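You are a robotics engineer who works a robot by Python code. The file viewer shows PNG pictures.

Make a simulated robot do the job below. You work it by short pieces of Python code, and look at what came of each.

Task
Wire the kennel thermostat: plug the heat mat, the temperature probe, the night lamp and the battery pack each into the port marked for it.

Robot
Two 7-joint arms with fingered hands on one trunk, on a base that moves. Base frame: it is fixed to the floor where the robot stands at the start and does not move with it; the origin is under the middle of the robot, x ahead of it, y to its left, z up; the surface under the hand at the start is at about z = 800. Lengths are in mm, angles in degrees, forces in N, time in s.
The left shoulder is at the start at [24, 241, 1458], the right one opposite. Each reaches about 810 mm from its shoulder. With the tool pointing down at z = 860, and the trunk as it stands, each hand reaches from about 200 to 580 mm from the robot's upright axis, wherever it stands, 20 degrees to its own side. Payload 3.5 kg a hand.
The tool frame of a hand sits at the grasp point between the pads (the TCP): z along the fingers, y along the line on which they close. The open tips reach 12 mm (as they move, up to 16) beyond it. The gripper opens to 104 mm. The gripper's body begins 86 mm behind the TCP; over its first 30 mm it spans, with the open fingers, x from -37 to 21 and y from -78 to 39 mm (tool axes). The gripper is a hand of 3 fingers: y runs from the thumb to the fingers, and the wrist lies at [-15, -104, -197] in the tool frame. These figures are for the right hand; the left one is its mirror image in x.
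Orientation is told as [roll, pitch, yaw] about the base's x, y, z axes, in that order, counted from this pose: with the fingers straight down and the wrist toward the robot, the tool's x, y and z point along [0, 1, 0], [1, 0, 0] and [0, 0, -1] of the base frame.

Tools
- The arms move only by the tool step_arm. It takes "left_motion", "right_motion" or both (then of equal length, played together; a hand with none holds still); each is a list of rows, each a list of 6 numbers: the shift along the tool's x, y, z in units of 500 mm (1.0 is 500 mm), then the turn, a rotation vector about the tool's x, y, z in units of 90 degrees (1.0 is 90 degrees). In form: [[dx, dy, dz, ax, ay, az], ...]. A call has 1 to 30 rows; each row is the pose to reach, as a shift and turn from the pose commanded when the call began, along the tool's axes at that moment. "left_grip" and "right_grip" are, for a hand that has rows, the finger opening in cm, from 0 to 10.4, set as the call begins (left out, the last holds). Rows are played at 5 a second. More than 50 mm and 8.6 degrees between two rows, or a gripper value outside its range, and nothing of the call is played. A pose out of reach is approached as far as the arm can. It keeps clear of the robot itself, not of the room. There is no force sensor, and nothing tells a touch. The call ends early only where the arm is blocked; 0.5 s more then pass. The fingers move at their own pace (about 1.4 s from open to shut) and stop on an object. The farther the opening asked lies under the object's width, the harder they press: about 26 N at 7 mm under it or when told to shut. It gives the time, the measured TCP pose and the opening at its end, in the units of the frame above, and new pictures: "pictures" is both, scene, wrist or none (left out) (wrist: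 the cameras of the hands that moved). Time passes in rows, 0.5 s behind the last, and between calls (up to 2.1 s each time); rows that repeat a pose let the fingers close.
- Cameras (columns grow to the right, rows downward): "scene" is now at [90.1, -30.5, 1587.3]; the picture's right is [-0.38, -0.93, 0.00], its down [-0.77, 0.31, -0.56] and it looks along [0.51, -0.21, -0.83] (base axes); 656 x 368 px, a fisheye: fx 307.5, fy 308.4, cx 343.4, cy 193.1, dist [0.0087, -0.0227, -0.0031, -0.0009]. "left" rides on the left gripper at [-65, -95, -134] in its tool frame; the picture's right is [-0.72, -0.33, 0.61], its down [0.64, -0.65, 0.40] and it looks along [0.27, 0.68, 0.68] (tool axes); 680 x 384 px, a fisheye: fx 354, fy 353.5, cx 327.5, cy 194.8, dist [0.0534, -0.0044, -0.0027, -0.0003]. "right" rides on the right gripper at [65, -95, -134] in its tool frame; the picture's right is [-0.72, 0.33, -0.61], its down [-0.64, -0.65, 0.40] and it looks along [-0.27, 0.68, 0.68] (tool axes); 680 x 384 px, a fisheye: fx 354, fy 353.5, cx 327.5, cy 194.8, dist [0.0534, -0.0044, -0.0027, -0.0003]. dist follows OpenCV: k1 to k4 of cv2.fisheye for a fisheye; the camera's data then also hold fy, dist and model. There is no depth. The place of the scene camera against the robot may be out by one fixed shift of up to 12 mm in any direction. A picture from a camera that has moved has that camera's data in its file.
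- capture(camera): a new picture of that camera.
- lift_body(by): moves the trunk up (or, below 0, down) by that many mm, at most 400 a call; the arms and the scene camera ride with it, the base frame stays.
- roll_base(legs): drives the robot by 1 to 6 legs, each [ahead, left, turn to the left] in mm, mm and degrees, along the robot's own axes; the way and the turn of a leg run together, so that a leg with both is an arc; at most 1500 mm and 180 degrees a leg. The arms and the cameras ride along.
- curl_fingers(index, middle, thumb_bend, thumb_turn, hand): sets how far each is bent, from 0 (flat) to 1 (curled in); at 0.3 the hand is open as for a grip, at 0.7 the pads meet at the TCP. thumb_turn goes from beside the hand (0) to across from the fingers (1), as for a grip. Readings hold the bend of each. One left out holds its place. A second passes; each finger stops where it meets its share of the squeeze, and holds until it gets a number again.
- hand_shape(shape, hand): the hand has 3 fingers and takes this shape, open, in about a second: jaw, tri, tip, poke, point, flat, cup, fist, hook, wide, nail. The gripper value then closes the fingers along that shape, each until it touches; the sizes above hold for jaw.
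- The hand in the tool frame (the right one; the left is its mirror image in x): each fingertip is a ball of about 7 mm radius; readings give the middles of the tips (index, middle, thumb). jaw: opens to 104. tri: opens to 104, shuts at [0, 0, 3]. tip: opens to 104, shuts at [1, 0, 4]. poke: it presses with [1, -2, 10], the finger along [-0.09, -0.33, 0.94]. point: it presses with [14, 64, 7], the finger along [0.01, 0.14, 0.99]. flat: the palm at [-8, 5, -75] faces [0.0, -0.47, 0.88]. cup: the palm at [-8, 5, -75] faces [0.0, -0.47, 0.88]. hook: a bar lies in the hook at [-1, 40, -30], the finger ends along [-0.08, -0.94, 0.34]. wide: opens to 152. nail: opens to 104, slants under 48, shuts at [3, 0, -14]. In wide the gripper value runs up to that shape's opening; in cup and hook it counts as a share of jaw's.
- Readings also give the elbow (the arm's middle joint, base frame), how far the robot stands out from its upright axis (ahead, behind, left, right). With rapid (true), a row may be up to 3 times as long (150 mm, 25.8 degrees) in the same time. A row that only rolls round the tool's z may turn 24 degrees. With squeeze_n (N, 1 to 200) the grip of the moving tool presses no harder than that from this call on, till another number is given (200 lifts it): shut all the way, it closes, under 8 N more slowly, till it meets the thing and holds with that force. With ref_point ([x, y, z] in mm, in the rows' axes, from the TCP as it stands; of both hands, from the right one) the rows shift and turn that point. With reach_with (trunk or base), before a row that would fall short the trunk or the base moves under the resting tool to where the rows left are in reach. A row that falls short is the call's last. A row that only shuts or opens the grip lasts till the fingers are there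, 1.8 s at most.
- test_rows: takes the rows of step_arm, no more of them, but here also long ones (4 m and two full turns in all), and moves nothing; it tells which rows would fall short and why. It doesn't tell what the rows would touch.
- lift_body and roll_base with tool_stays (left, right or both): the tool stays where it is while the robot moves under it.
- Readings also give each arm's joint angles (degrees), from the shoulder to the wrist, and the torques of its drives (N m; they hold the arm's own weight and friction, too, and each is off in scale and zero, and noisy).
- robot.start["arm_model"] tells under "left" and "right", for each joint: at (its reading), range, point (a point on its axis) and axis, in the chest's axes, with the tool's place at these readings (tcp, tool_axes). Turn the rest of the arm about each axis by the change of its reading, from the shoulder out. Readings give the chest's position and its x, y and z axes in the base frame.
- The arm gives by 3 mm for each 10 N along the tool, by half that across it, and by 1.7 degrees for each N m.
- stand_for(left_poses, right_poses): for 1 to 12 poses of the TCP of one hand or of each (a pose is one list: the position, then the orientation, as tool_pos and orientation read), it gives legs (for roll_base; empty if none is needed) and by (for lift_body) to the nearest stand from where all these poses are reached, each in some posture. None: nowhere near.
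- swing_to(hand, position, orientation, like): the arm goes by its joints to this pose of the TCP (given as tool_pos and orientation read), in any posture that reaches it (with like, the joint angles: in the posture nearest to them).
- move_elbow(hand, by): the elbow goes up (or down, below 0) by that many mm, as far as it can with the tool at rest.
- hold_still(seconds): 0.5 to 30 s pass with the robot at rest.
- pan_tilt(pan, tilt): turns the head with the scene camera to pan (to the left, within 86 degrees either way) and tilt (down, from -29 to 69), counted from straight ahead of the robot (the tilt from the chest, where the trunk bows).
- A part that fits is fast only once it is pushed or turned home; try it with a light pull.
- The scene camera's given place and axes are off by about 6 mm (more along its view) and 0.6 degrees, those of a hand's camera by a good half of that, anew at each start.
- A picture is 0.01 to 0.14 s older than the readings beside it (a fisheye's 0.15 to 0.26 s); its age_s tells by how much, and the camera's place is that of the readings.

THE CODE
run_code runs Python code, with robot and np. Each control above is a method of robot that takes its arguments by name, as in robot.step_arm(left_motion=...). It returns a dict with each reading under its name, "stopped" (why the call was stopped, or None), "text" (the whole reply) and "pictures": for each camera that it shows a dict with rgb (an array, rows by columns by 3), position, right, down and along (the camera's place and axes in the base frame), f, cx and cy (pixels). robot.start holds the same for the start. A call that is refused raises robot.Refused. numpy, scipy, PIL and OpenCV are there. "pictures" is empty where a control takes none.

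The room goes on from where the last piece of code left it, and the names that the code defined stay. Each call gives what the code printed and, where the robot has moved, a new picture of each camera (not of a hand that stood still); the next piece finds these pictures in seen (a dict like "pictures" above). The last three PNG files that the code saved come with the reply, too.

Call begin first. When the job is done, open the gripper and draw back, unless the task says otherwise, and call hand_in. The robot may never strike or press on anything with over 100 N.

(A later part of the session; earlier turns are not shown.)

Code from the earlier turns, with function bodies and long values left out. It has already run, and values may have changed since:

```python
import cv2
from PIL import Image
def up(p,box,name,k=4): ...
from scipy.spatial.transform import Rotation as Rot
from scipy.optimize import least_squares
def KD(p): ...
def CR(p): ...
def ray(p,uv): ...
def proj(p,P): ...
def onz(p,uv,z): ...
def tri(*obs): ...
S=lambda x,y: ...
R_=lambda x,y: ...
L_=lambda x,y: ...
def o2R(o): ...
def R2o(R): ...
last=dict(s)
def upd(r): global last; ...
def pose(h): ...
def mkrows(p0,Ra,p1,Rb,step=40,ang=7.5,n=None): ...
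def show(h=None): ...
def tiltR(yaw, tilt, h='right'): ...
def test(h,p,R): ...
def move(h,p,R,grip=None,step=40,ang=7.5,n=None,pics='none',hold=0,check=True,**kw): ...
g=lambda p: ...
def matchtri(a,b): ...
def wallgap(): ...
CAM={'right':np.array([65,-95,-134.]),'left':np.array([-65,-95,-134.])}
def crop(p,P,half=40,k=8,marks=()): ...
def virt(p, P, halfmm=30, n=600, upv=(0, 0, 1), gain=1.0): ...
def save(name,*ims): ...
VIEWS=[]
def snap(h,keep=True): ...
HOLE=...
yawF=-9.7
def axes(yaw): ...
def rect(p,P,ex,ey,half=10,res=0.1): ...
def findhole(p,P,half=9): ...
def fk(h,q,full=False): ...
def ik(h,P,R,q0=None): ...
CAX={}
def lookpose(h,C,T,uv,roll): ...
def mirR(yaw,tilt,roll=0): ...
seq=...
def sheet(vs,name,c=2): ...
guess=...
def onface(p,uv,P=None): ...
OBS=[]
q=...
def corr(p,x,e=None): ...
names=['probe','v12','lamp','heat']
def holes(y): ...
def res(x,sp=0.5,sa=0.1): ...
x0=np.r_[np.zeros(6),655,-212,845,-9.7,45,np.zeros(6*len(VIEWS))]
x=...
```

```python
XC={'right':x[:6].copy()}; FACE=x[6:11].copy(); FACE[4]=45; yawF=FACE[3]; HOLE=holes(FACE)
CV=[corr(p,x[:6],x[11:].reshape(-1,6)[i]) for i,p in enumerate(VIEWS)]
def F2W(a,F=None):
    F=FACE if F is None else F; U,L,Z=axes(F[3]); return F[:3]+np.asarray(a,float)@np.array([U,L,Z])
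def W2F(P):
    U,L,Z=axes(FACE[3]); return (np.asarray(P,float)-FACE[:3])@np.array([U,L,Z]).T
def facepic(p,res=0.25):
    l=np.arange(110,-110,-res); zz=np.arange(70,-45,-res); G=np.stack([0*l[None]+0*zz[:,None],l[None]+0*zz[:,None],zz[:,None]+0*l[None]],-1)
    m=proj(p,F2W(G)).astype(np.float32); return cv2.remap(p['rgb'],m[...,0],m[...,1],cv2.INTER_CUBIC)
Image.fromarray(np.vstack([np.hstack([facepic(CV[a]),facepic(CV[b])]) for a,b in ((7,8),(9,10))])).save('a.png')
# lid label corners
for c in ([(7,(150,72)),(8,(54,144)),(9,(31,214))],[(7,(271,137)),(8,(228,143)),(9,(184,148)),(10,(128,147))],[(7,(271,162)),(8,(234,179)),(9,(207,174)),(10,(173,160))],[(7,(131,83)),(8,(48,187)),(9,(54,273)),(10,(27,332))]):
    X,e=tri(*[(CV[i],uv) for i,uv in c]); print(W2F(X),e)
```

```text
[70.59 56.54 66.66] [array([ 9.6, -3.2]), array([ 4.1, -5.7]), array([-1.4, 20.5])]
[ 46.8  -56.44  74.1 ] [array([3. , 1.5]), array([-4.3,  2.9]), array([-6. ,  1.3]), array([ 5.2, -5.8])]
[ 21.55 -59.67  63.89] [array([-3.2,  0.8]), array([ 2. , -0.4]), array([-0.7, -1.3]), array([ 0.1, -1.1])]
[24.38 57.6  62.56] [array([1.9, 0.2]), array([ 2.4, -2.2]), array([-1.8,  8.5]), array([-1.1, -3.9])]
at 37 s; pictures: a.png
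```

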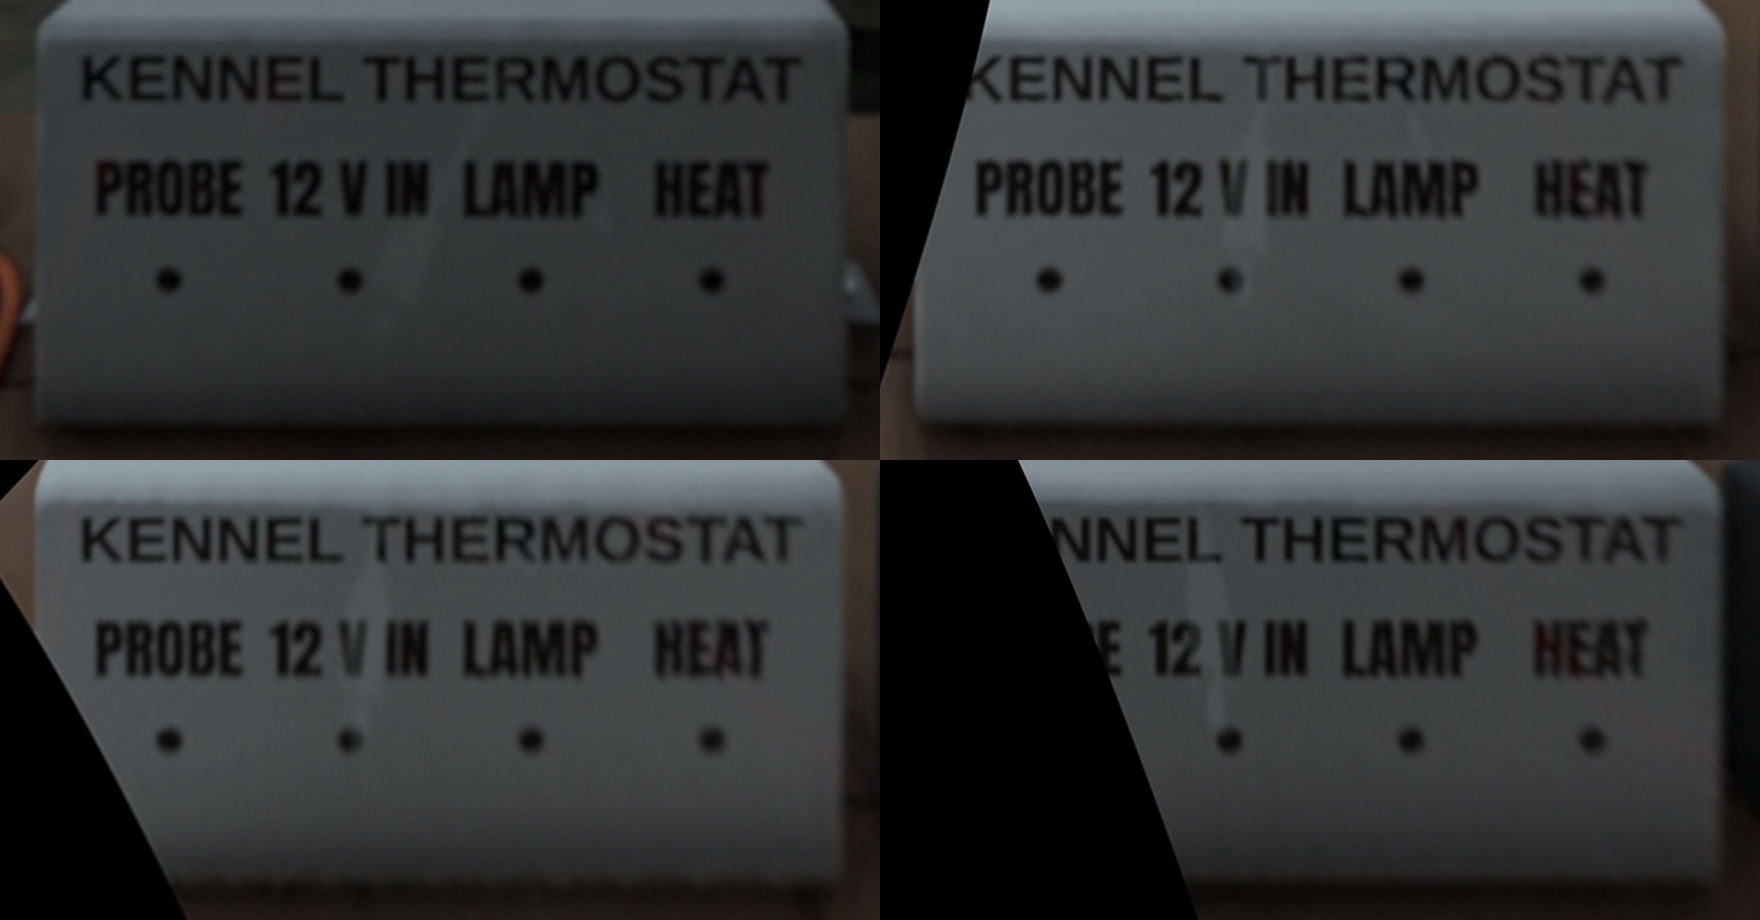

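```python
def samp(p,C,ex,ey,hx,hy,res=0.25):
    tx=np.arange(-hx,hx+1e-6,res); ty=np.arange(-hy,hy+1e-6,res); G=C+tx[None,:,None]*ex+ty[:,None,None]*ey
    m=proj(p,G).astype(np.float32); H,W=p['rgb'].shape[:2]
    ins=(m[...,0]>1)&(m[...,0]<W-2)&(m[...,1]>1)&(m[...,1]<H-2)
    if 'gr' not in p: p['gr']=p['rgb'][...,1].astype(np.float32)
    return cv2.remap(p['gr'],m[...,0],m[...,1],cv2.INTER_CUBIC,borderMode=cv2.BORDER_REPLICATE),ins
def fax(pl):
    U,L,Z=axes(FACE[3]); return (-L,-Z) if pl=='f' else (-L,-U)
def match(p,f,sr=4):
    ex,ey=fax(f['pl']); C=F2W(f['c'])
    a,ins=samp(p,C,ex,ey,f['hx']+sr,f['hy']+sr)
    n=int(sr*4)
    if not ins[n:-n,n:-n].all(): return None
    if np.cross(ey,ex)@(p['position']-C)/np.linalg.norm(p['position']-C)<0.2: return None
    r=cv2.matchTemplate(a,f['T'],cv2.TM_CCOEFF_NORMED); iy,ix=np.unravel_index(r.argmax(),r.shape)
    if r.max()<0.86 or min(iy,ix)==0 or iy==r.shape[0]-1 or ix==r.shape[1]-1: return None
    sub=lambda a,b,c:0.5*(a-c)/(a-2*b+c)
    dx=(ix+sub(*r[iy,ix-1:ix+2])-n)*0.25; dy=(iy+sub(*r[iy-1:iy+2,ix])-n)*0.25
    return proj(p,C+dx*ex+dy*ey)
FE=[]
for l in (78,58,34,14,-8,-30,-58,-76): FE.append(dict(pl='f',c=np.array([0,l,22.5]),hx=10,hy=9,ref=7))
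for l in np.arange(80,-81,-20): FE.append(dict(pl='f',c=np.array([0,l,50.]),hx=10,hy=7,ref=7))
for l in (40,20,0,-20,-40): FE.append(dict(pl='t',c=np.array([40,l,63.5]),hx=11,hy=8,ref=8))
for l in (58,-58):
    for u in (22,60): FE.append(dict(pl='t',c=np.array([u,l,63.5]),hx=9,hy=9,ref=8))
def ba(sr):
    global FACE,HOLE,CV,yawF
    for f in FE: f['T']=samp(CV[f['ref']],F2W(f['c']),*fax(f['pl']),f['hx'],f['hy'])[0]
    FO=[(i,j,uv) for i,p in enumerate(CV) for j,f in enumerate(FE) for uv in [match(p,f,sr)] if uv is not None]
    c0=np.array([f['c'] for f in FE],float); nv=len(VIEWS); nf=len(FE); isf=np.array([f['pl']=='f' for f in FE])
    byv=[([j for a,j,uv in FO if a==i],np.array([uv for a,j,uv in FO if a==i]).reshape(-1,2)) for i in range(nv)]
    def res(x):
        F=x[6:11]; H=holes(F); E=x[12:12+6*nv].reshape(-1,6); c=c0.copy(); d=x[12+6*nv:].reshape(-1,2)
        c[:,1]+=d[:,0]; c[isf,2]+=d[isf,1]; c[~isf,0]+=d[~isf,1]; c[~isf,2]+=x[11]; W=F2W(c,F)
        cs=[corr(p,x[:6],E[i]) for i,p in enumerate(VIEWS)]
        r=[((proj(cs[i],H[k])-uv)/0.15) for i,k,uv in OBS]+[((proj(cs[i],W[js])-uv)/0.2).ravel() for i,(js,uv) in enumerate(byv) if js]
        res.c=c
        return np.r_[np.concatenate(r),x[:3]/3,x[3:6]/0.4,(E[:,:3]/0.5).ravel(),(E[:,3:]/0.07).ravel(),d.ravel()/5,(F[4]-45)/0.05]
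    z=least_squares(res,np.r_[XC['right'],FACE,0,np.zeros(6*nv+2*nf)],loss='soft_l1'); x=z.x; res(x)
    XC['right']=x[:6].copy(); FACE=x[6:11].copy(); yawF=FACE[3]; HOLE=holes(FACE); E=x[12:12+6*nv].reshape(-1,6)
    for f,c in zip(FE,res.c): f['c']=c
    CV=[corr(p,x[:6],E[i]) for i,p in enumerate(VIEWS)]
    print([len(b[0]) for b in byv],x[:12],'rms',np.sqrt(np.mean(z.fun[:2*(len(OBS)+len(FO))]**2))); print('sd',np.sqrt(np.diag(np.linalg.inv(z.jac.T@z.jac)))[:11]); return E
ba(5); E=ba(3); print(E)
for f in FE: f['T']=samp(CV[f['ref']],F2W(f['c']),*fax(f['pl']),f['hx'],f['hy'])[0]
for p,c in zip(VIEWS,CV): print(p['tR'].T@(c['position']-p['tp']), p['tR'].T@(p['position']-p['tp']))
```

```text
[23, 20, 11, 4, 3, 8, 16, 26, 25, 26, 21] [   0.58    0.61    1.47    0.12    0.2    -0.24  658.74 -213.7   842.4    -8.78   45.02    0.65] rms 0.5572966683934211
sd [0.93 0.87 1.53 0.08 0.09 0.1  0.94 0.36 1.69 0.17 0.06]
[23, 20, 11, 4, 3, 8, 16, 26, 25, 26, 21] [   0.63    0.59    1.51    0.11    0.19   -0.23  658.73 -213.71  842.4    -8.79   45.02    0.  ] rms 0.5368778881344769
sd [0.93 0.87 1.53 0.08 0.09 0.1  0.94 0.36 1.7  0.17 0.05]
[[-3.06 -0.79  2.39  0.03  0.52 -0.02]
 [-0.22  0.31 -0.58 -0.03  0.01  0.01]
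 [ 0.31  0.38 -0.12  0.04 -0.04 -0.07]
 [ 0.11  0.22  0.11  0.03 -0.03 -0.  ]
 [ 0.13 -1.41  0.6  -0.01 -0.06 -0.03]
 [ 0.14  0.21 -1.32  0.03  0.02 -0.02]
 [ 0.43 -0.38 -0.84 -0.02  0.01 -0.06]
 [-0.38  1.06  0.22 -0.03 -0.07  0.09]
 [ 0.16  0.57  0.39 -0.07 -0.07  0.12]
 [-0.28 -0.19 -0.12 -0.01  0.   -0.01]
 [ 0.15 -0.75  0.01  0.01 -0.08  0.08]]
[  65.5   -94.36 -136.14] [  67.77  -93.84 -133.45]
[  64.5   -93.88 -132.23] [  65.39  -94.47 -133.65]
[  64.57  -94.5  -131.61] [  65.72  -95.81 -132.68]
[  62.24  -93.7  -133.45] [  63.58  -94.78 -134.26]
[  61.94  -95.73 -132.85] [  63.73  -95.21 -133.31]
[  61.8   -92.86 -131.41] [  62.65  -93.73 -133.58]
[  63.82  -94.05 -130.93] [  65.54  -94.84 -132.7 ]
[  64.66  -93.96 -132.01] [  64.96  -94.25 -132.56]
[  64.16  -94.58 -130.82] [  64.79  -95.16 -131.46]
[  64.5   -93.87 -131.47] [  66.05  -94.86 -132.24]
[  65.02  -93.95 -132.88] [  66.04  -95.51 -133.94]
at 37 s; pictures: none, as the robot has not moved
```

```python
def cam(p): return corr(p,XC.get(p['h'],np.zeros(6)))
def locate(p,sp=1.0,sa=0.15,verbose=True):
    # refine the camera pose against the thermostat's lettering
    c=cam(p); e=np.zeros(6); xc=XC.get(p['h'],np.zeros(6))
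    for sr in (7,2.5):
        ob=[(F2W(f['c']),uv) for f in FE for uv in [match(c,f,sr)] if uv is not None]
        if len(ob)<3: 
            if verbose: print('locate: only',len(ob))
            return c
        W=np.array([o[0] for o in ob]); UV=np.array([o[1] for o in ob])
        z=least_squares(lambda e:np.r_[((proj(corr(p,xc,e),W)-UV)/0.15).ravel(),e[:3]/sp,e[3:]/sa],e,loss='soft_l1'); e=z.x; c=corr(p,xc,e)
    if verbose: print('locate n',len(ob),'e',e,'rms px',round(0.15*np.sqrt(np.mean(z.fun[:-6]**2)),2))
    return c
for p,R in [([520,-110,900],mirR(-9.7,40)),([515,-106,850],mirR(-3,40))]:
    r=move('right',p,R,hold=2); show('right'); CV.append(locate(snap('right')))
ims=[virt(CV[i],[530,-105,812],32,512,gain=1.5) for i in (2,4,5,6,11,12)]
Image.fromarray(np.vstack([np.hstack([m[0] for m in ims[:3]]),np.hstack([m[0] for m in ims[3:]])])).save('a.png')
```

```text
right [523.5, -111.1, 897.6] [40.0, 0.0, -99.7] w 24.6 J [17.8, -2.0, -35.2, 103.1, -50.5, -109.5, 128.3] elb [194.1, -142.9, 951.9] t 38.6
locate n 26 e [-0.29 -2.61  0.3   0.01 -0.24  0.06] rms px 0.12
right [512.4, -107.3, 850.4] [39.8, -0.1, -92.8] w 24.6 J [12.0, 1.6, -36.6, 101.7, -48.1, -99.8, 131.7] elb [160.9, -160.3, 944.2] t 39.5
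locate n 25 e [-0.07 -3.25  0.77  0.13 -0.25 -0.27] rms px 0.14
at 39 s; pictures: scene, right, a.png
```

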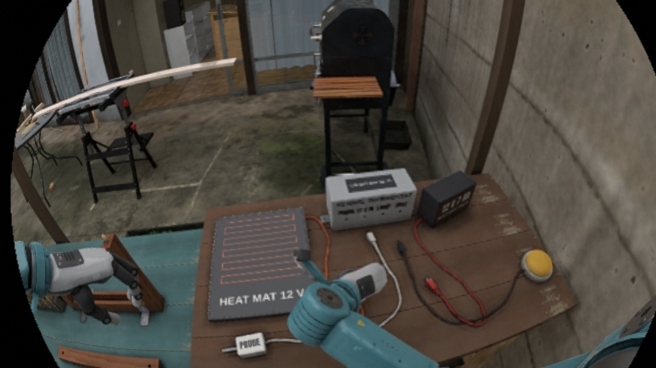

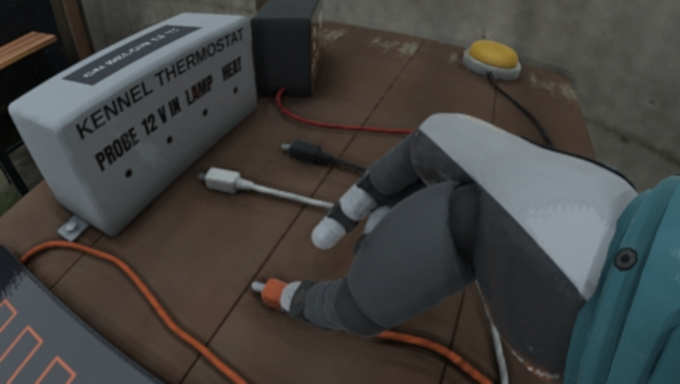

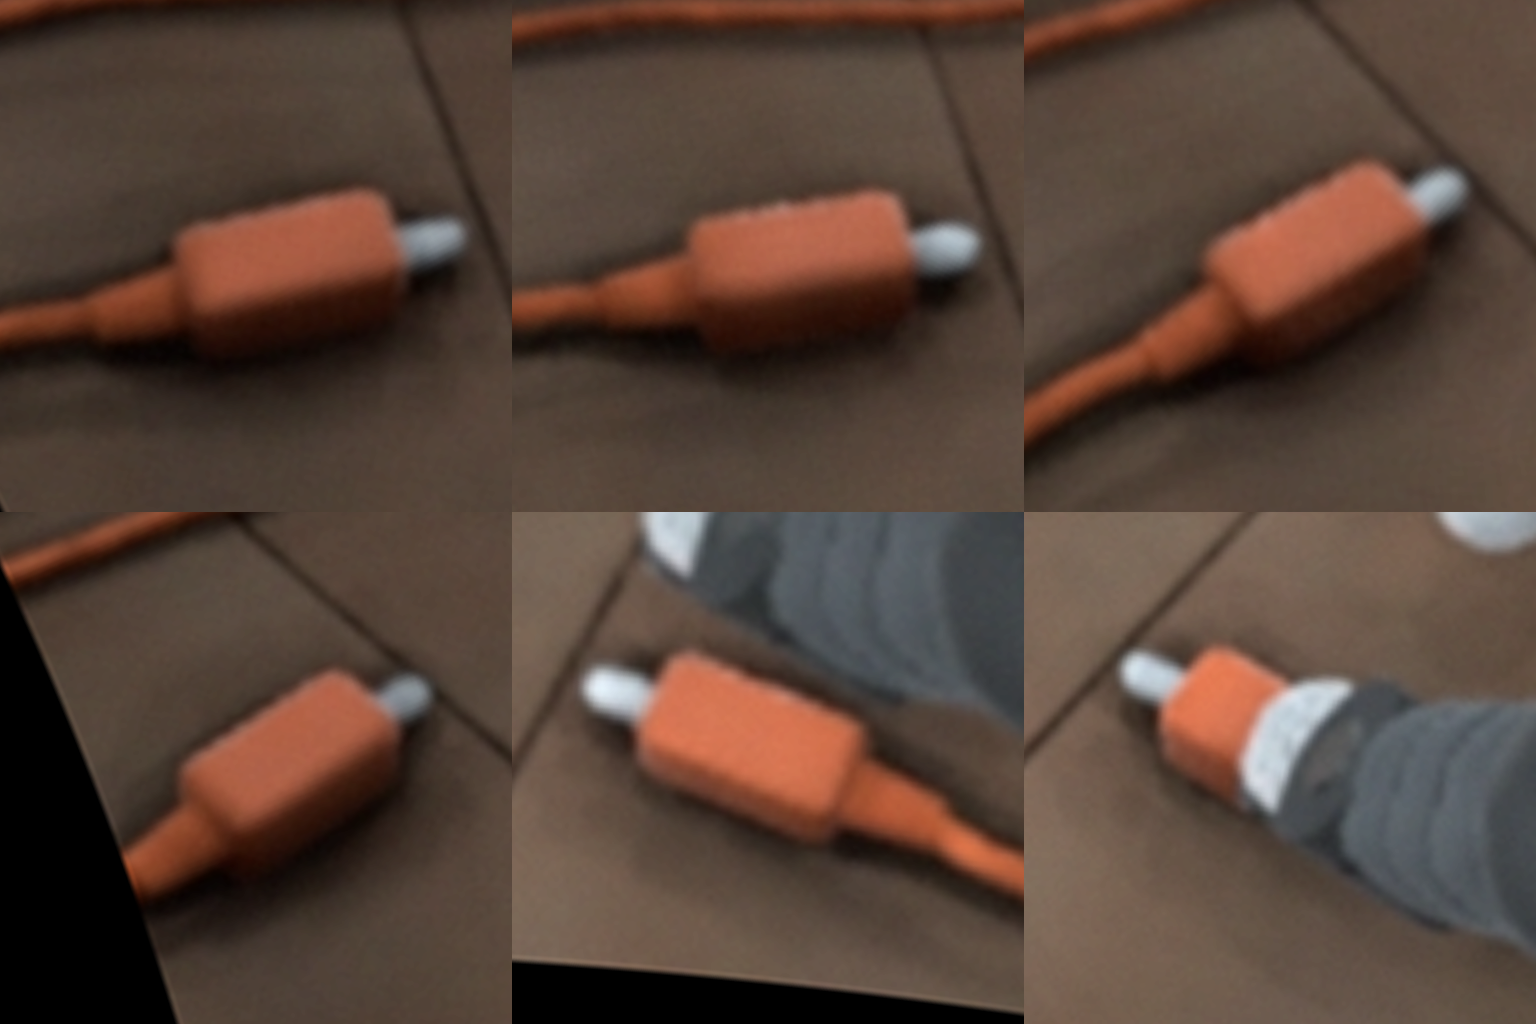

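```python
TIP,e=tri(*[m[1](*uv) for m,uv in zip(ims,[(445,238),(446,245),(423,190),(408,184),(93,177),(118,160)])]); print(TIP,e)
BO,e=tri(*[m[1](*uv) for m,uv in zip(ims,[(90,318),(88,302),(126,362),(140,368),(430,313)])]); print(BO,e)
d=TIP-BO; print(np.linalg.norm(d),np.degrees(np.arctan2(d[1],d[0])),np.degrees(np.arcsin(d[2]/np.linalg.norm(d))))
# plug frame: origin at the middle of the body's front face, x along the pin
DIM=dict(L=26.,W=14.,H=13.,r=2.,Lp=9.5,rp=2.75,Lb=12.)
def sdf_parts(X,D=None):
    D=D or DIM
    q=np.abs(X-np.array([-D['L']/2,0,0]))-(np.array([D['L'],D['W'],D['H']])/2-D['r'])
    body=np.linalg.norm(np.maximum(q,0),axis=-1)+np.minimum(q.max(-1),0)-D['r']
    rho=np.hypot(X[...,1],X[...,2]); rr=D.get('rt',2.0)
    a=rho-(D['rp']-rr); b=np.abs(X[...,0]-D['Lp']/2+2)-(D['Lp']/2+2-rr)
    pin=np.hypot(np.maximum(a,0),np.maximum(b,0))+np.minimum(np.maximum(a,b),0)-rr
    t=(-D['L']-X[...,0])/D['Lb']; boot=np.maximum(rho-(4.8-1.4*np.clip(t,0,1)),np.abs(t-0.45)*D['Lb']-0.55*D['Lb'])
    return body,pin,boot
def vgrid(p,P,halfmm,n,upv=(0,0,1)):
    o=np.array(p['position'],float); z=np.array(P,float)-o; z/=np.linalg.norm(z)
    x=np.cross(z,upv); x/=np.linalg.norm(x); y=np.cross(z,x); t=(np.arange(n)-n/2)*2*halfmm/n
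    return np.array(P,float)+t[None,:,None]*x+t[:,None,None]*y
def sil(p,G,O,R,D=None):
    o=(np.array(p['position'])-O)@R; g=(G-O)@R; d=g-o; d/=np.linalg.norm(d,axis=-1,keepdims=True)
    ts=np.arange(-30,30,0.75); X=g[...,None,:]+ts[:,None]*d[...,None,:]
    return [v.min(-1) for v in sdf_parts(X.astype(np.float32),D)]
def overlay(p,P,O,R,half=32,n=512,gain=1.5):
    a=virt(p,P,half,n,gain=gain)[0].copy(); S=sil(p,vgrid(p,P,half,n//4),O,R)
    for v,col in zip(S,((0,255,0),(0,255,255),(255,255,0))):
        v=cv2.warpAffine(v.astype(np.float32),np.array([[4.,0,0],[0,4.,0]]),(n,n),flags=cv2.INTER_CUBIC,borderMode=cv2.BORDER_REPLICATE)
        cs,_=cv2.findContours((v<0).astype(np.uint8),cv2.RETR_LIST,cv2.CHAIN_APPROX_NONE)
        for c in cs:
            for j,pt in enumerate(c[:,0]):
                if j%8<4: a[pt[1],pt[0]]=col
    return a
def PR(yaw,pitch=0,roll=0): return Rot.from_euler('ZYX',[yaw,-pitch,roll],degrees=True).as_matrix()
Rp=PR(np.degrees(np.arctan2(d[1],d[0]))); Op=TIP-Rp[:,0]*6.75
def grid(ims,name,c=3):
    ims=list(ims)
    while len(ims)%c: ims.append(ims[0]*0)
    Image.fromarray(np.vstack([np.hstack(ims[i:i+c]) for i in range(0,len(ims),c)])).save(name)
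grid([overlay(CV[i],[530,-105,812],Op,Rp) for i in (2,4,5,6,11,12)],'a.png')
```

```text
[ 553.55 -110.44  810.17] [array([-0.2, -0.1]), array([-0.7,  0.3]), array([-0.5, -0.5]), array([ 0.2, -0.2]), array([-0.2, -0.3]), array([-0.6, -0.3])]
[ 508.03 -104.92  810.71] [array([0.2, 0.1]), array([-1.1,  0.5]), array([-0.1, -0.6]), array([-1.1, -0.7]), array([-1. , -0.9])]
45.86072950207014 -6.91414011564076 -0.6713435639512081
at 39 s; pictures: a.png
```

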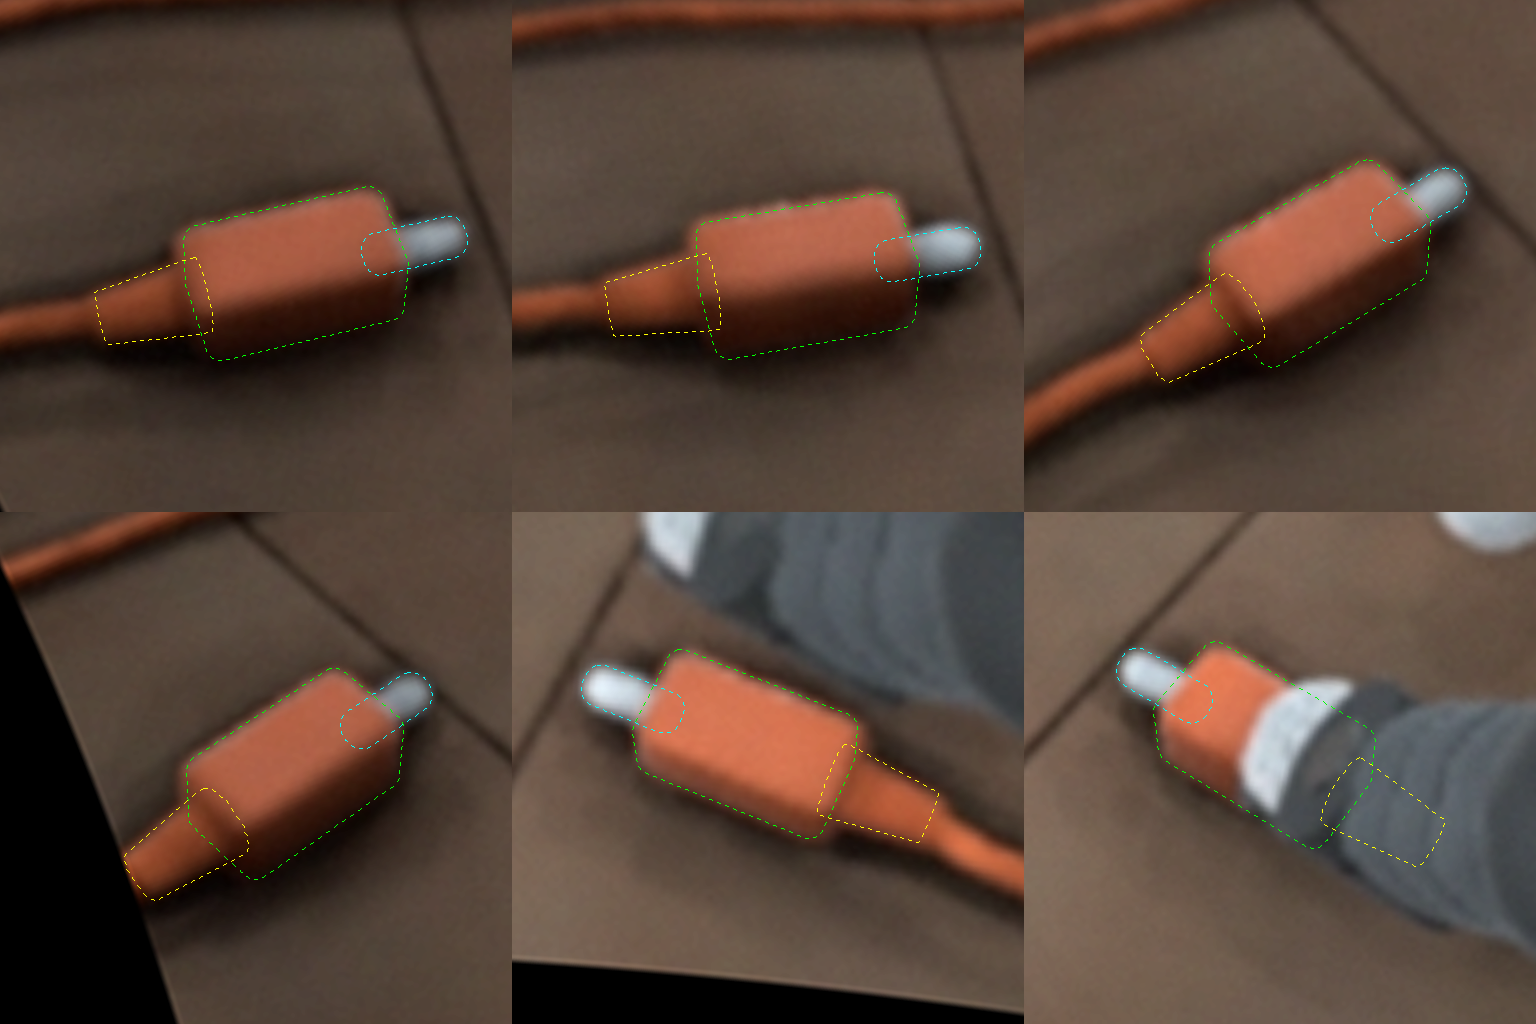

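```python
DIM.update(L=27,H=12.5,Lp=9.3)
def toolcam(p,off=None):
    q=dict(p); C=CAX['right']@Rot.from_rotvec(np.radians(XC['right'][3:])).as_matrix()
    q.update(position=np.array(COFF if off is None else off,float),right=C[:,0],down=C[:,1],along=C[:,2]); return q
# mean camera-in-tool axes over all views
Ms=[p['tR'].T@CR(p) for p in VIEWS]; CAX['right']=Rot.from_matrix(np.array(Ms)).mean().as_matrix()
COFF=CAM['right']+CAX['right']@XC['right'][:3]; print(COFF,np.mean([p['tR'].T@(p['position']-p['tp']) for p in VIEWS],0))
def tipsview(p,tips,half=35,n=700):
    q=toolcam(p); a=virt(q,[0,0,3],half,n,upv=(0.64,0,-0.77),gain=1.3)[0].copy(); G=vgrid(q,[0,0,3],half,n,upv=(0.64,0,-0.77))
    d=G-q['position']; d/=np.linalg.norm(d,axis=-1,keepdims=True)
    for t in tips:
        v=np.linalg.norm(np.cross(d,np.array(t)-q['position']),axis=-1); a[np.abs(v-7)<0.07]=(0,255,0)
    return a
print(last['right_fingertips'])
save('a.png',tipsview(VIEWS[12],last['right_fingertips']),tipsview(VIEWS[10],last['right_fingertips']))
```

```text
[  63.76  -94.15 -133.12] [  65.21  -94.89 -133.15]
[[-0.7, 20.4, 3.7], [-8.8, -3.9, -47.1], [0.2, -20.6, 3.0]]
at 39 s; pictures: a.png
```

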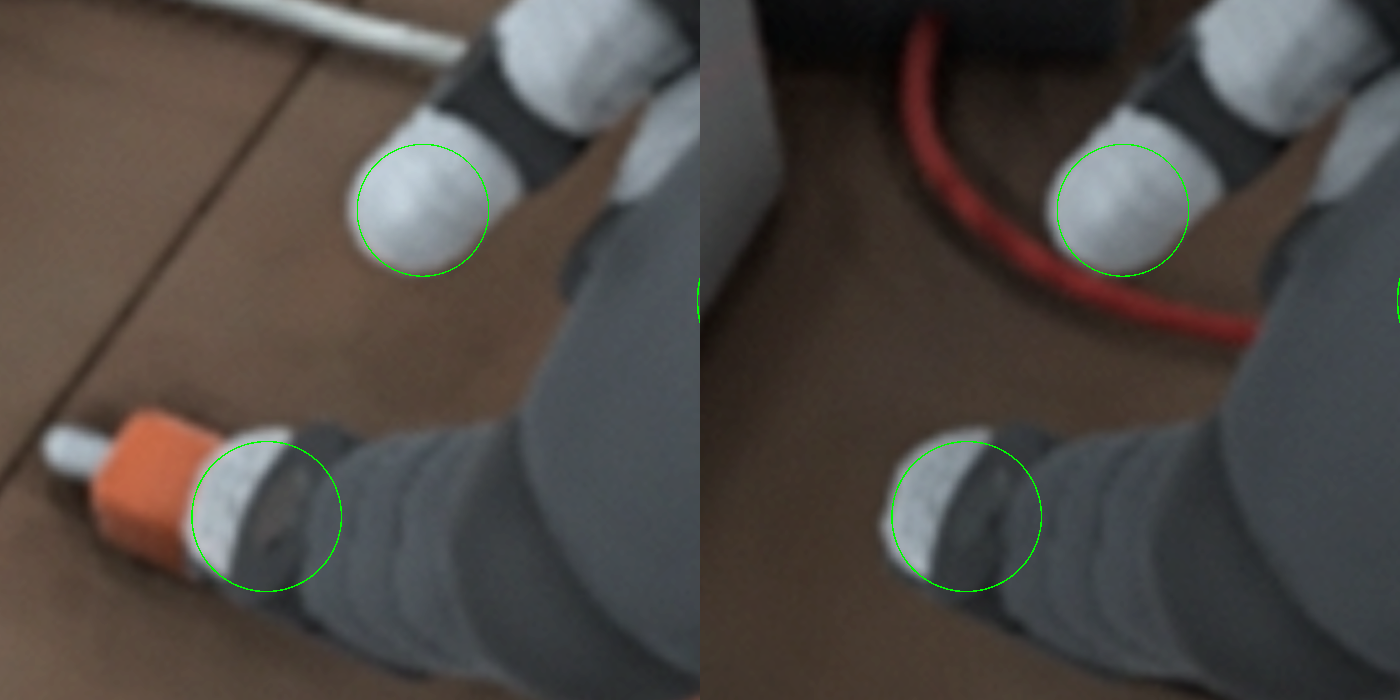

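```python
def truepose(c):
    C=CAX['right']@Rot.from_rotvec(np.radians(XC['right'][3:])).as_matrix()
    R=CR(c)@C.T; return np.array(c['position'])-R@COFF,R
def look(v=False):
    global CUR,TP,TR
    CUR=locate(snap('right',keep=False),sp=2.0,sa=0.25,verbose=v); TP,TR=truepose(CUR); return CUR
def vmove(P,R,step=30,ang=7,hold=2,grip=None,n=None,**kw):
    rows=mkrows(TP,TR,P,R,step,ang,n); rows+=[rows[-1]]*hold
    t=robot.test_rows(right_motion=rows)['text']
    if 'every row is in reach' not in t: print('NOT MOVED',t); return None
    a=dict(right_motion=rows,pictures='none'); a.update(kw)
    if grip is not None: a['right_grip']=grip
    r=upd(robot.step_arm(**a)); look(); return r
PIN=np.array([0,0,3.6])   # middle between the two tips
def pinchto(Q,R,**kw):
    r=vmove(np.array(Q)-R@PIN,R,**kw)
    print('pinch err',TP+TR@PIN-Q,'ang',Rot.from_matrix(TR@R.T).as_rotvec(degrees=True),'read',last['right_tool_pos'],'w',last['right_grip_width'])
    return r
look(True)
Qg=Op-Rp[:,0]*17; Qg[2]=812.3; Rg=mirR(-7,40,-2); print(Qg)
pinchto(Qg+[0,0,25],Rg,grip=3.0)
pinchto(Qg+[0,0,10],Rg,step=8)
save('a.png',overlay(CUR,Op-Rp[:,0]*12,Op,Rp,half=40,n=800,gain=1.2))
```

```text
locate n 25 e [-0.14 -3.3   0.79  0.14 -0.25 -0.26] rms px 0.15
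[ 529.98 -107.58  812.3 ]
pinch err [0.94 0.4  1.01] ang [-0.17  0.07  0.28] read [527.5, -103.6, 841.8] w 28.6
pinch err [-1.93  0.91  2.4 ] ang [0.15 0.28 0.31] read [525.7, -103.8, 825.6] w 28.6
at 41 s; pictures: scene, right, a.png
```

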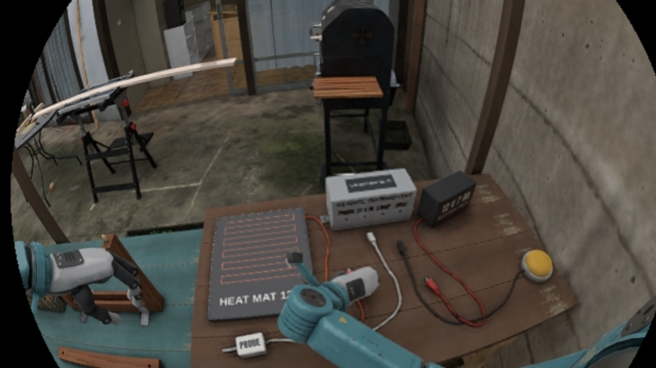

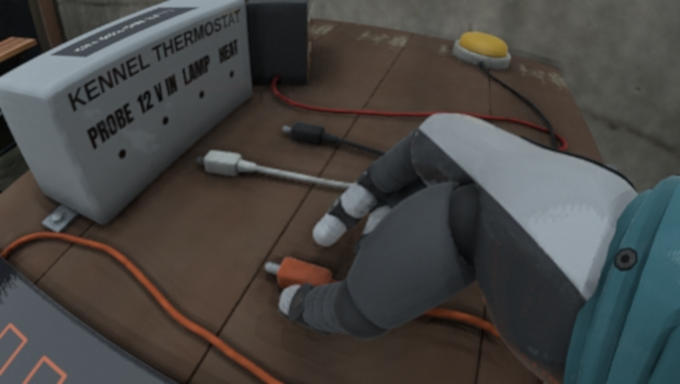

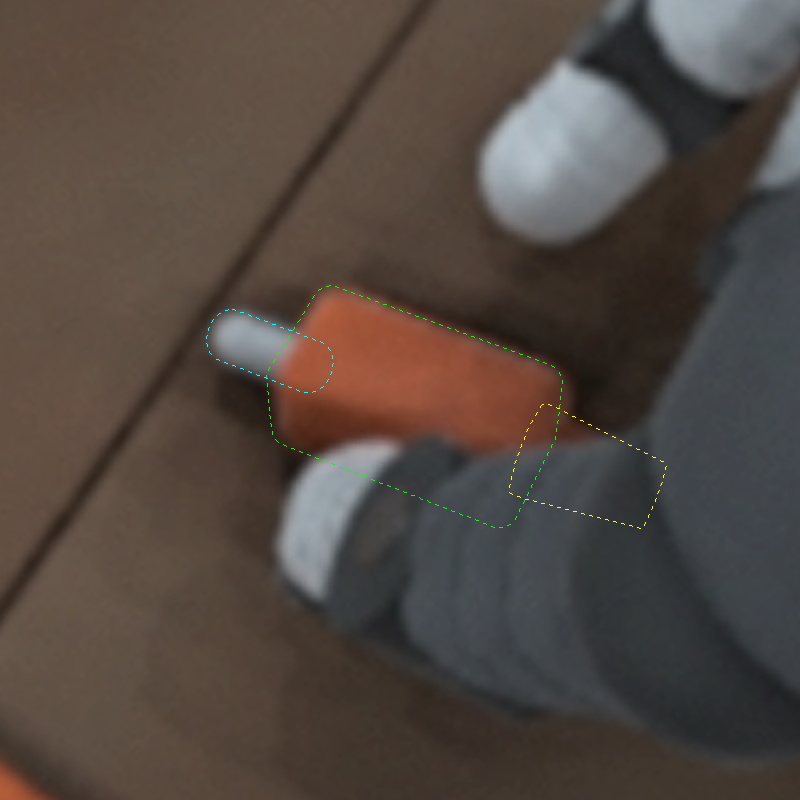

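```python
pinchto(Qg+[0,0,3],Rg,step=5)
look(True); print(TP+TR@PIN-Qg)
pinchto(Qg,Rg,step=5)
save('a.png',overlay(CUR,Op-Rp[:,0]*12,Op,Rp,half=40,n=800,gain=1.2)); show('right'); print(last['right_joint torques'],last['right_fingertips'])
```

```text
pinch err [-0.03 -1.4   0.53] ang [-0.   -0.13 -0.4 ] read [527.7, -105.6, 815.7] w 28.6
locate n 17 e [-1.05 -2.94  2.18  0.11 -0.15 -0.12] rms px 0.07
[-0.06 -1.38  3.55]
pinch err [0.07 0.8  0.76] ang [ 0.12 -0.05 -0.06] read [527.2, -103.1, 813.8] w 28.6
right [527.2, -103.1, 813.8] [39.9, -1.9, -97.0] w 28.6 J [15.2, -1.7, -36.6, 87.8, -49.9, -97.3, 140.1] elb [179.5, -143.3, 949.1] t 42.8
[9.6, -2.7, -0.16, 5.17, -0.64, 0.09, -0.12] [[0.0, 22.3, 3.9], [-8.8, -3.9, -47.1], [0.1, -23.3, 3.7]]
at 43 s; pictures: scene, right, a.png
```

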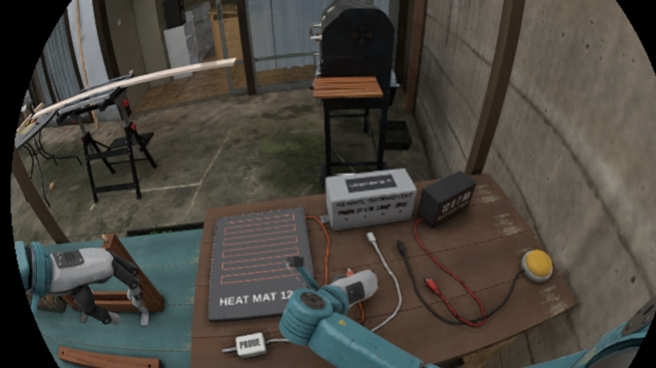

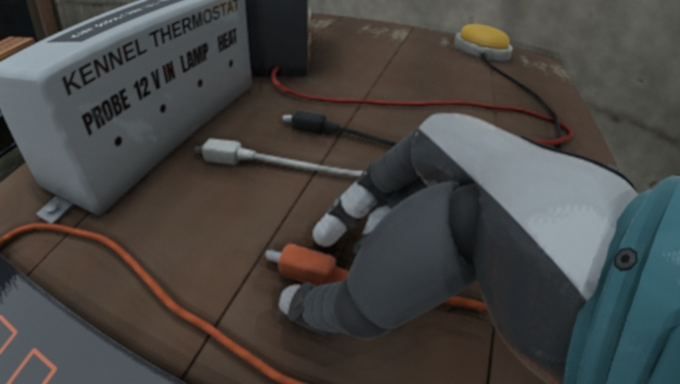

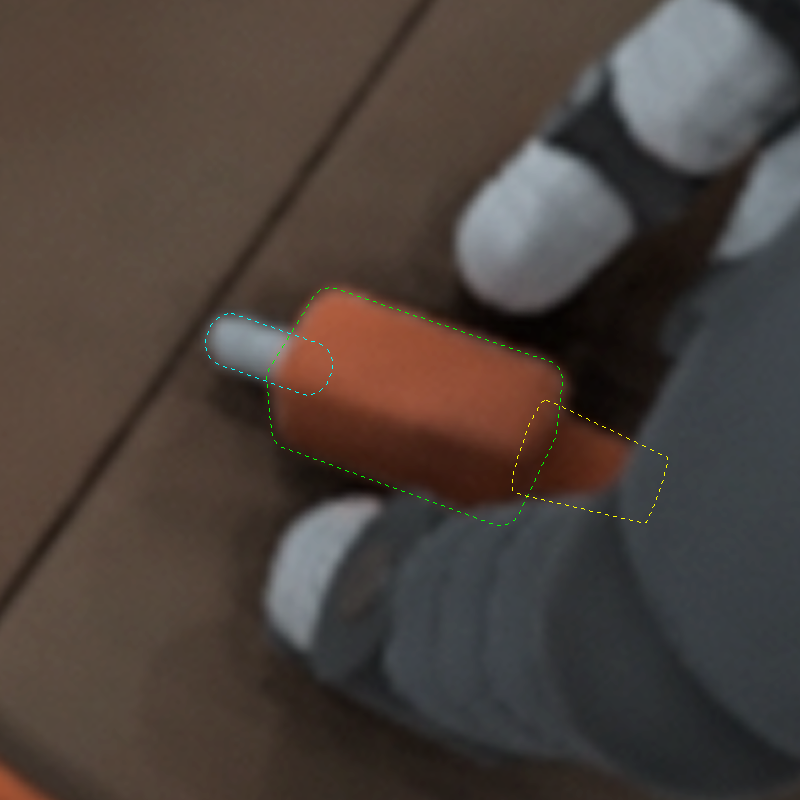

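```python
pinchto(Qg+[0,0,-0.3],Rg,step=5)
def grip(w,n=6,**kw):
    r=upd(robot.step_arm(right_motion=[[0]*6]*n,right_grip=w,**kw)); look(); print('w',last['right_grip_width'],last['right_fingertips'],last['right_bend']); return r
grip(0.0)
print(TP+TR@PIN-Qg)
save('a.png',overlay(CUR,Op-Rp[:,0]*12,Op,Rp,half=40,n=800,gain=1.2))
```

```text
pinch err [-0.2  -0.13  0.48] ang [0.19 0.   0.1 ] read [526.7, -104.6, 813.7] w 31.1
w 7.7 [[0.3, 9.0, 4.2], [-9.1, -2.9, -57.1], [0.0, -13.3, 1.7]] [0.68, 1.0, 0.64, 1.0]
[-0.08 -0.37 -0.31]
at 46 s; pictures: scene, right, a.png
```

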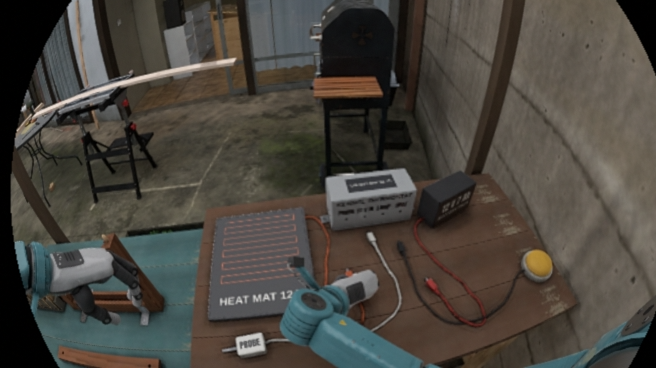

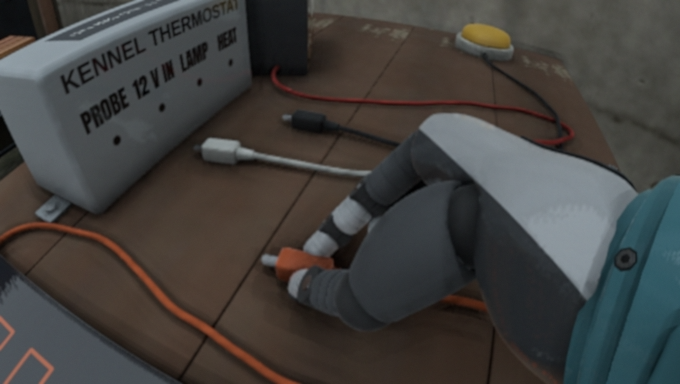

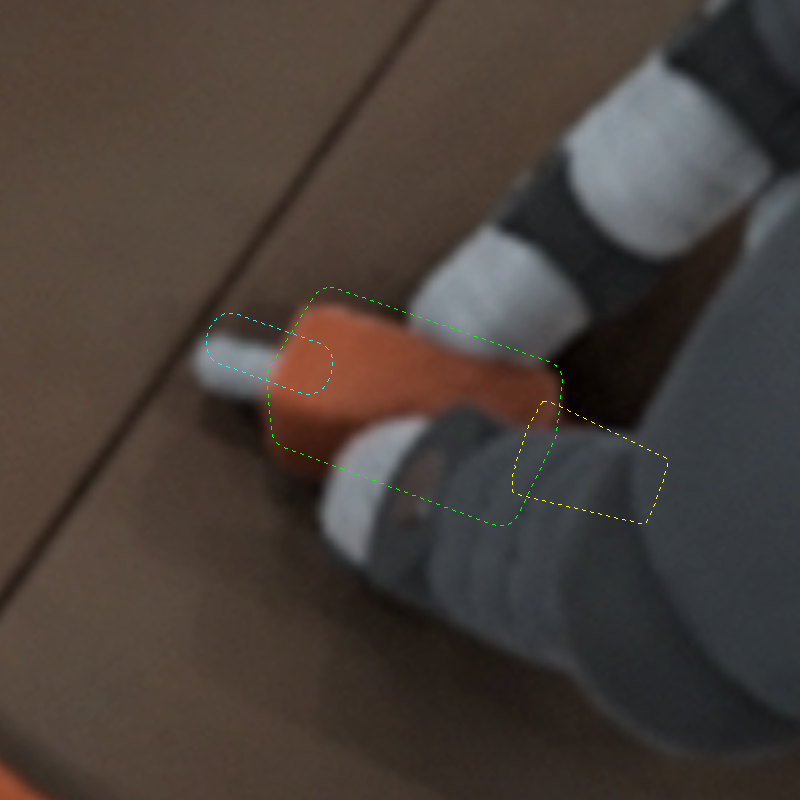

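```python
G0=CUR
pinchto(Qg+[0,0,12],Rg,step=4)
G1=CUR
pinchto(Qg+[0,0,45],Rg,step=10)
print(last['right_fingertips'])
def handview(p,half=30,n=600,gain=1.3,c=(5,0,8)): return virt(toolcam(p),c,half,n,upv=(0.64,0,-0.77),gain=gain)[0]
save('a.png',handview(G0),handview(G1),handview(CUR))
```

```text
pinch err [-0.36  0.35 -0.97] ang [ 0.09 -0.07  0.21] read [526.9, -103.0, 824.5] w 7.6
pinch err [ 0.14  0.14 -0.19] ang [-0.35 -0.15 -0.25] read [527.3, -105.3, 859.0] w 7.6
[[0.3, 9.0, 4.2], [-8.1, -2.1, -58.1], [0.0, -13.3, 1.7]]
at 49 s; pictures: scene, right, a.png
```

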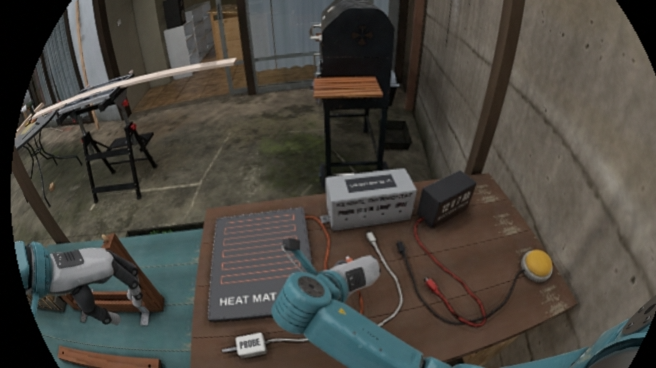

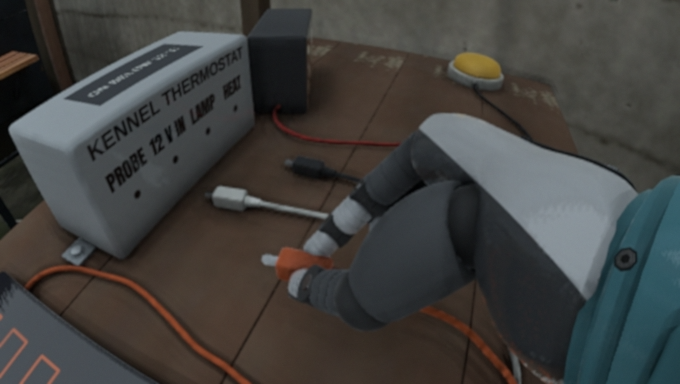

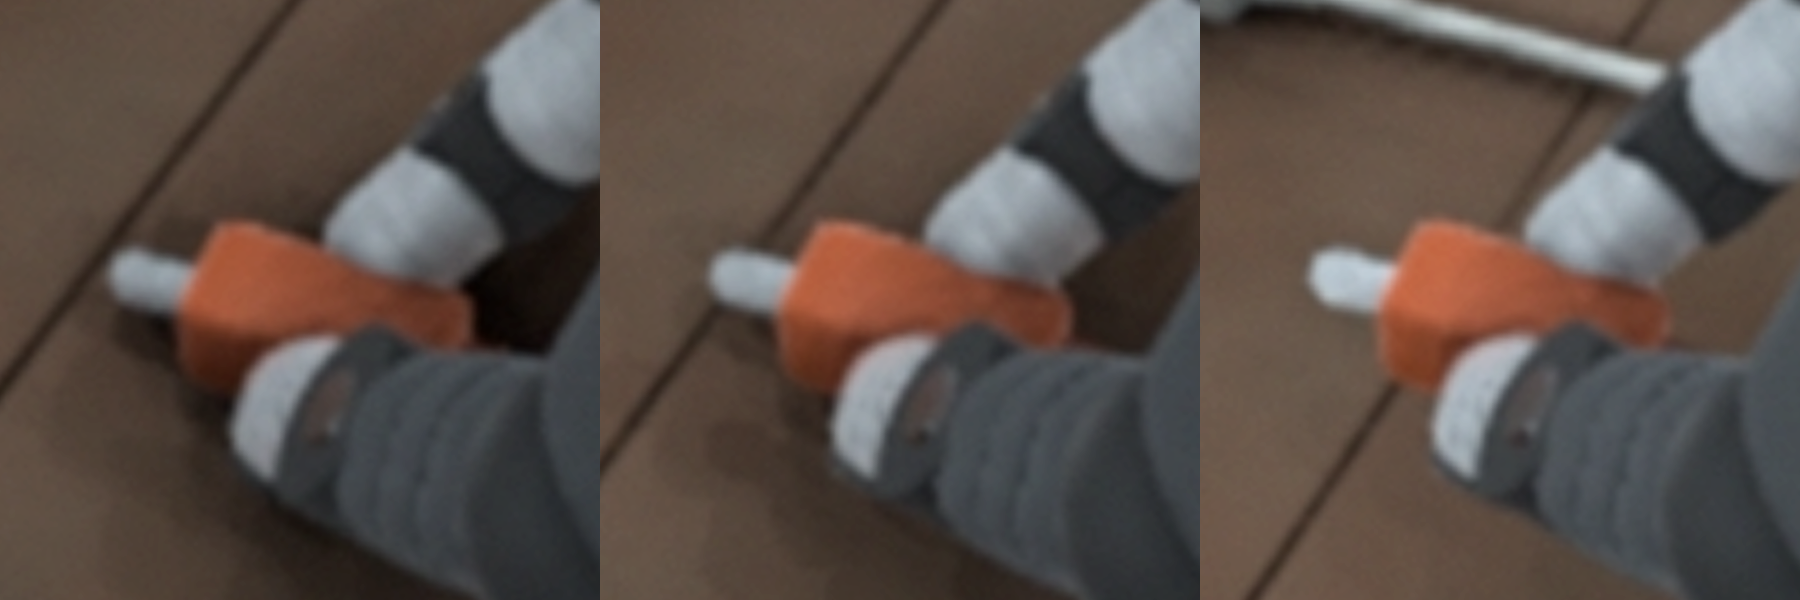

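```python
T=np.array([545,-110,857.])
for C in ([510,120,930],[520,100,900]):
  C=np.array(C,float)
  for uv in [(500,150),(520,250)]:
    for roll in (-20,0,20,40):
        P,R=lookpose('left',C,T,uv,roll); q,e=ik('left',P,R); pts=fk('left',q,True)[2]
        print(C,uv,roll,'P',P.round(),R2o(R).round(),'wrist',pts[5].round(),'elb',pts[3].round(),q.round(),'err',round(e,1))
print(fk('right',last['right_joint angles'],True)[2].round(),CUR['position'])
```

```text
[510. 120. 930.] (500, 150) -20 P [621.  -4. 871.] [-12. -37. -60.] wrist [572. 196. 960.] elb [ 319.  293. 1029.] [ 46.  -0. -33.  45.  99. -46. -78.] err 0.0
[510. 120. 930.] (500, 150) 0 P [622. -14. 902.] [ 12. -41. -81.] wrist [566. 187. 983.] elb [ 319.  310. 1028.] [ 46.   4. -40.  54. 104. -43. -92.] err 0.1
[510. 120. 930.] (500, 150) 20 P [612. -24. 931.] [  36.  -37. -103.] wrist [ 552.  179. 1003.] elb [ 322.  336. 1033.] [  48.    9.  -51.   63.  114.  -37. -109.] err 0.1
[510. 120. 930.] (500, 150) 40 P [592. -35. 954.] [  55.  -27. -119.] wrist [ 531.  172. 1016.] elb [ 313.  346. 1025.] [  46.   11.  -51.   72.  110.  -37. -123.] err 0.0
[510. 120. 930.] (520, 250) -20 P [615. -19. 904.] [-27. -49. -52.] wrist [576. 198. 936.] elb [ 325.  268. 1038.] [ 48.  -6. -20.  33. 108. -58. -90.] err 0.1
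[510. 120. 930.] (520, 250) 0 P [605. -29. 930.] [  3. -54. -81.] wrist [577. 191. 962.] elb [ 322.  279. 1033.] [  47.   -3.  -27.   42.  112.  -59. -103.] err 0.0
[510. 120. 930.] (520, 250) 20 P [585. -39. 950.] [  32.  -49. -111.] wrist [570. 182. 986.] elb [ 318.  297. 1027.] [  46.    1.  -35.   52.  115.  -59. -114.] err 0.1
[510. 120. 930.] (520, 250) 40 P [559. -47. 962.] [  52.  -37. -131.] wrist [ 554.  173. 1006.] elb [ 315.  318. 1024.] [  46.    5.  -43.   63.  116.  -57. -127.] err 0.1
[520. 100. 900.] (500, 150) -20 P [628. -33. 856.] [-15. -42. -60.] wrist [576. 175. 928.] elb [ 346.  243. 1071.] [  55.  -11.  -21.   15.  107.  -53. -103.] err 6.1
[520. 100. 900.] (500, 150) 0 P [628. -39. 888.] [ 12. -47. -83.] wrist [578. 171. 947.] elb [ 364.  284. 1088.] [ 66.   0. -97.  31.  14.  44.  45.] err 0.0
[520. 100. 900.] (500, 150) 20 P [617. -47. 917.] [  39.  -42. -106.] wrist [563. 165. 967.] elb [ 314.  278. 1025.] [  45.   -3.  -33.   48.  109.  -50. -123.] err 0.1
[520. 100. 900.] (500, 150) 40 P [597. -54. 941.] [  60.  -32. -123.] wrist [542. 159. 981.] elb [ 368.  346. 1097.] [ 67.  12. -95.  60.  16.  33.   1.] err 0.1
[520. 100. 900.] (520, 250) -20 P [621. -45. 890.] [-32. -54. -50.] wrist [567. 176. 914.] elb [ 341.  244. 1064.] [  53.  -11.  -21.   15.  120.  -60. -105.] err 16.2
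[520. 100. 900.] (520, 250) 0 P [610. -51. 916.] [  3. -60. -83.] wrist [578. 172. 933.] elb [ 346.  239. 1073.] [  55.  -13.   -5.   15.  101.  -69. -120.] err 8.0
[520. 100. 900.] (520, 250) 20 P [589. -58. 937.] [  37.  -54. -117.] wrist [581. 165. 951.] elb [ 338.  255. 1057.] [  52.   -8.  -31.   28.  122.  -69. -132.] err 0.0
[520. 100. 900.] (520, 250) 40 P [563. -64. 950.] [  58.  -40. -136.] wrist [564. 159. 971.] elb [ 312.  268. 1026.] [  45.   -6.  -29.   47.  110.  -69. -138.] err 0.0
[[ 105. -103. 1242.]
 [ 105. -170. 1242.]
 [ 123. -168. 1154.]
 [ 186. -145.  952.]
 [ 261.  -90.  947.]
 [ 405.   24.  997.]
 [ 428.  -14.  965.]] [503.53  -3.27 998.76]
at 49 s; pictures: none, as the robot has not moved
```

```python
P,R=lookpose('left',np.array([510,130,930.]),T,(500,150),0)
r=move('left',[590,130,980],R,grip=1.0); show('left')
r=move('left',P,R,hold=2); show('left')
LV=snap('left',keep=False); LC=locate(LV,sp=4,sa=0.5); look(True)
save('a.png',virt(LC,TP+TR@PIN,40,700,gain=1.2)[0],virt(LC,HOLE['lamp'],130,700,gain=1.3)[0])
```

```text
left [588.1, 133.5, 979.5] [11.5, -41.7, -81.6] w 9.9 J [36.3, 23.8, -25.3, 84.6, 100.1, -56.2, -74.1] elb [267.9, 423.5, 1014.5] t 50.8
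left [622.0, -3.8, 905.3] [11.8, -41.1, -81.8] w 9.9 J [43.9, 0.7, -30.3, 53.9, 95.9, -49.2, -92.1] elb [311.5, 298.4, 1020.4] t 52.5
locate n 5 e [  4.5  -10.32  -1.95   0.01   0.27   0.07] rms px 0.05
locate n 24 e [-0.32 -3.11  0.7   0.08 -0.24  0.07] rms px 0.13
at 53 s; pictures: scene, left, a.png
```

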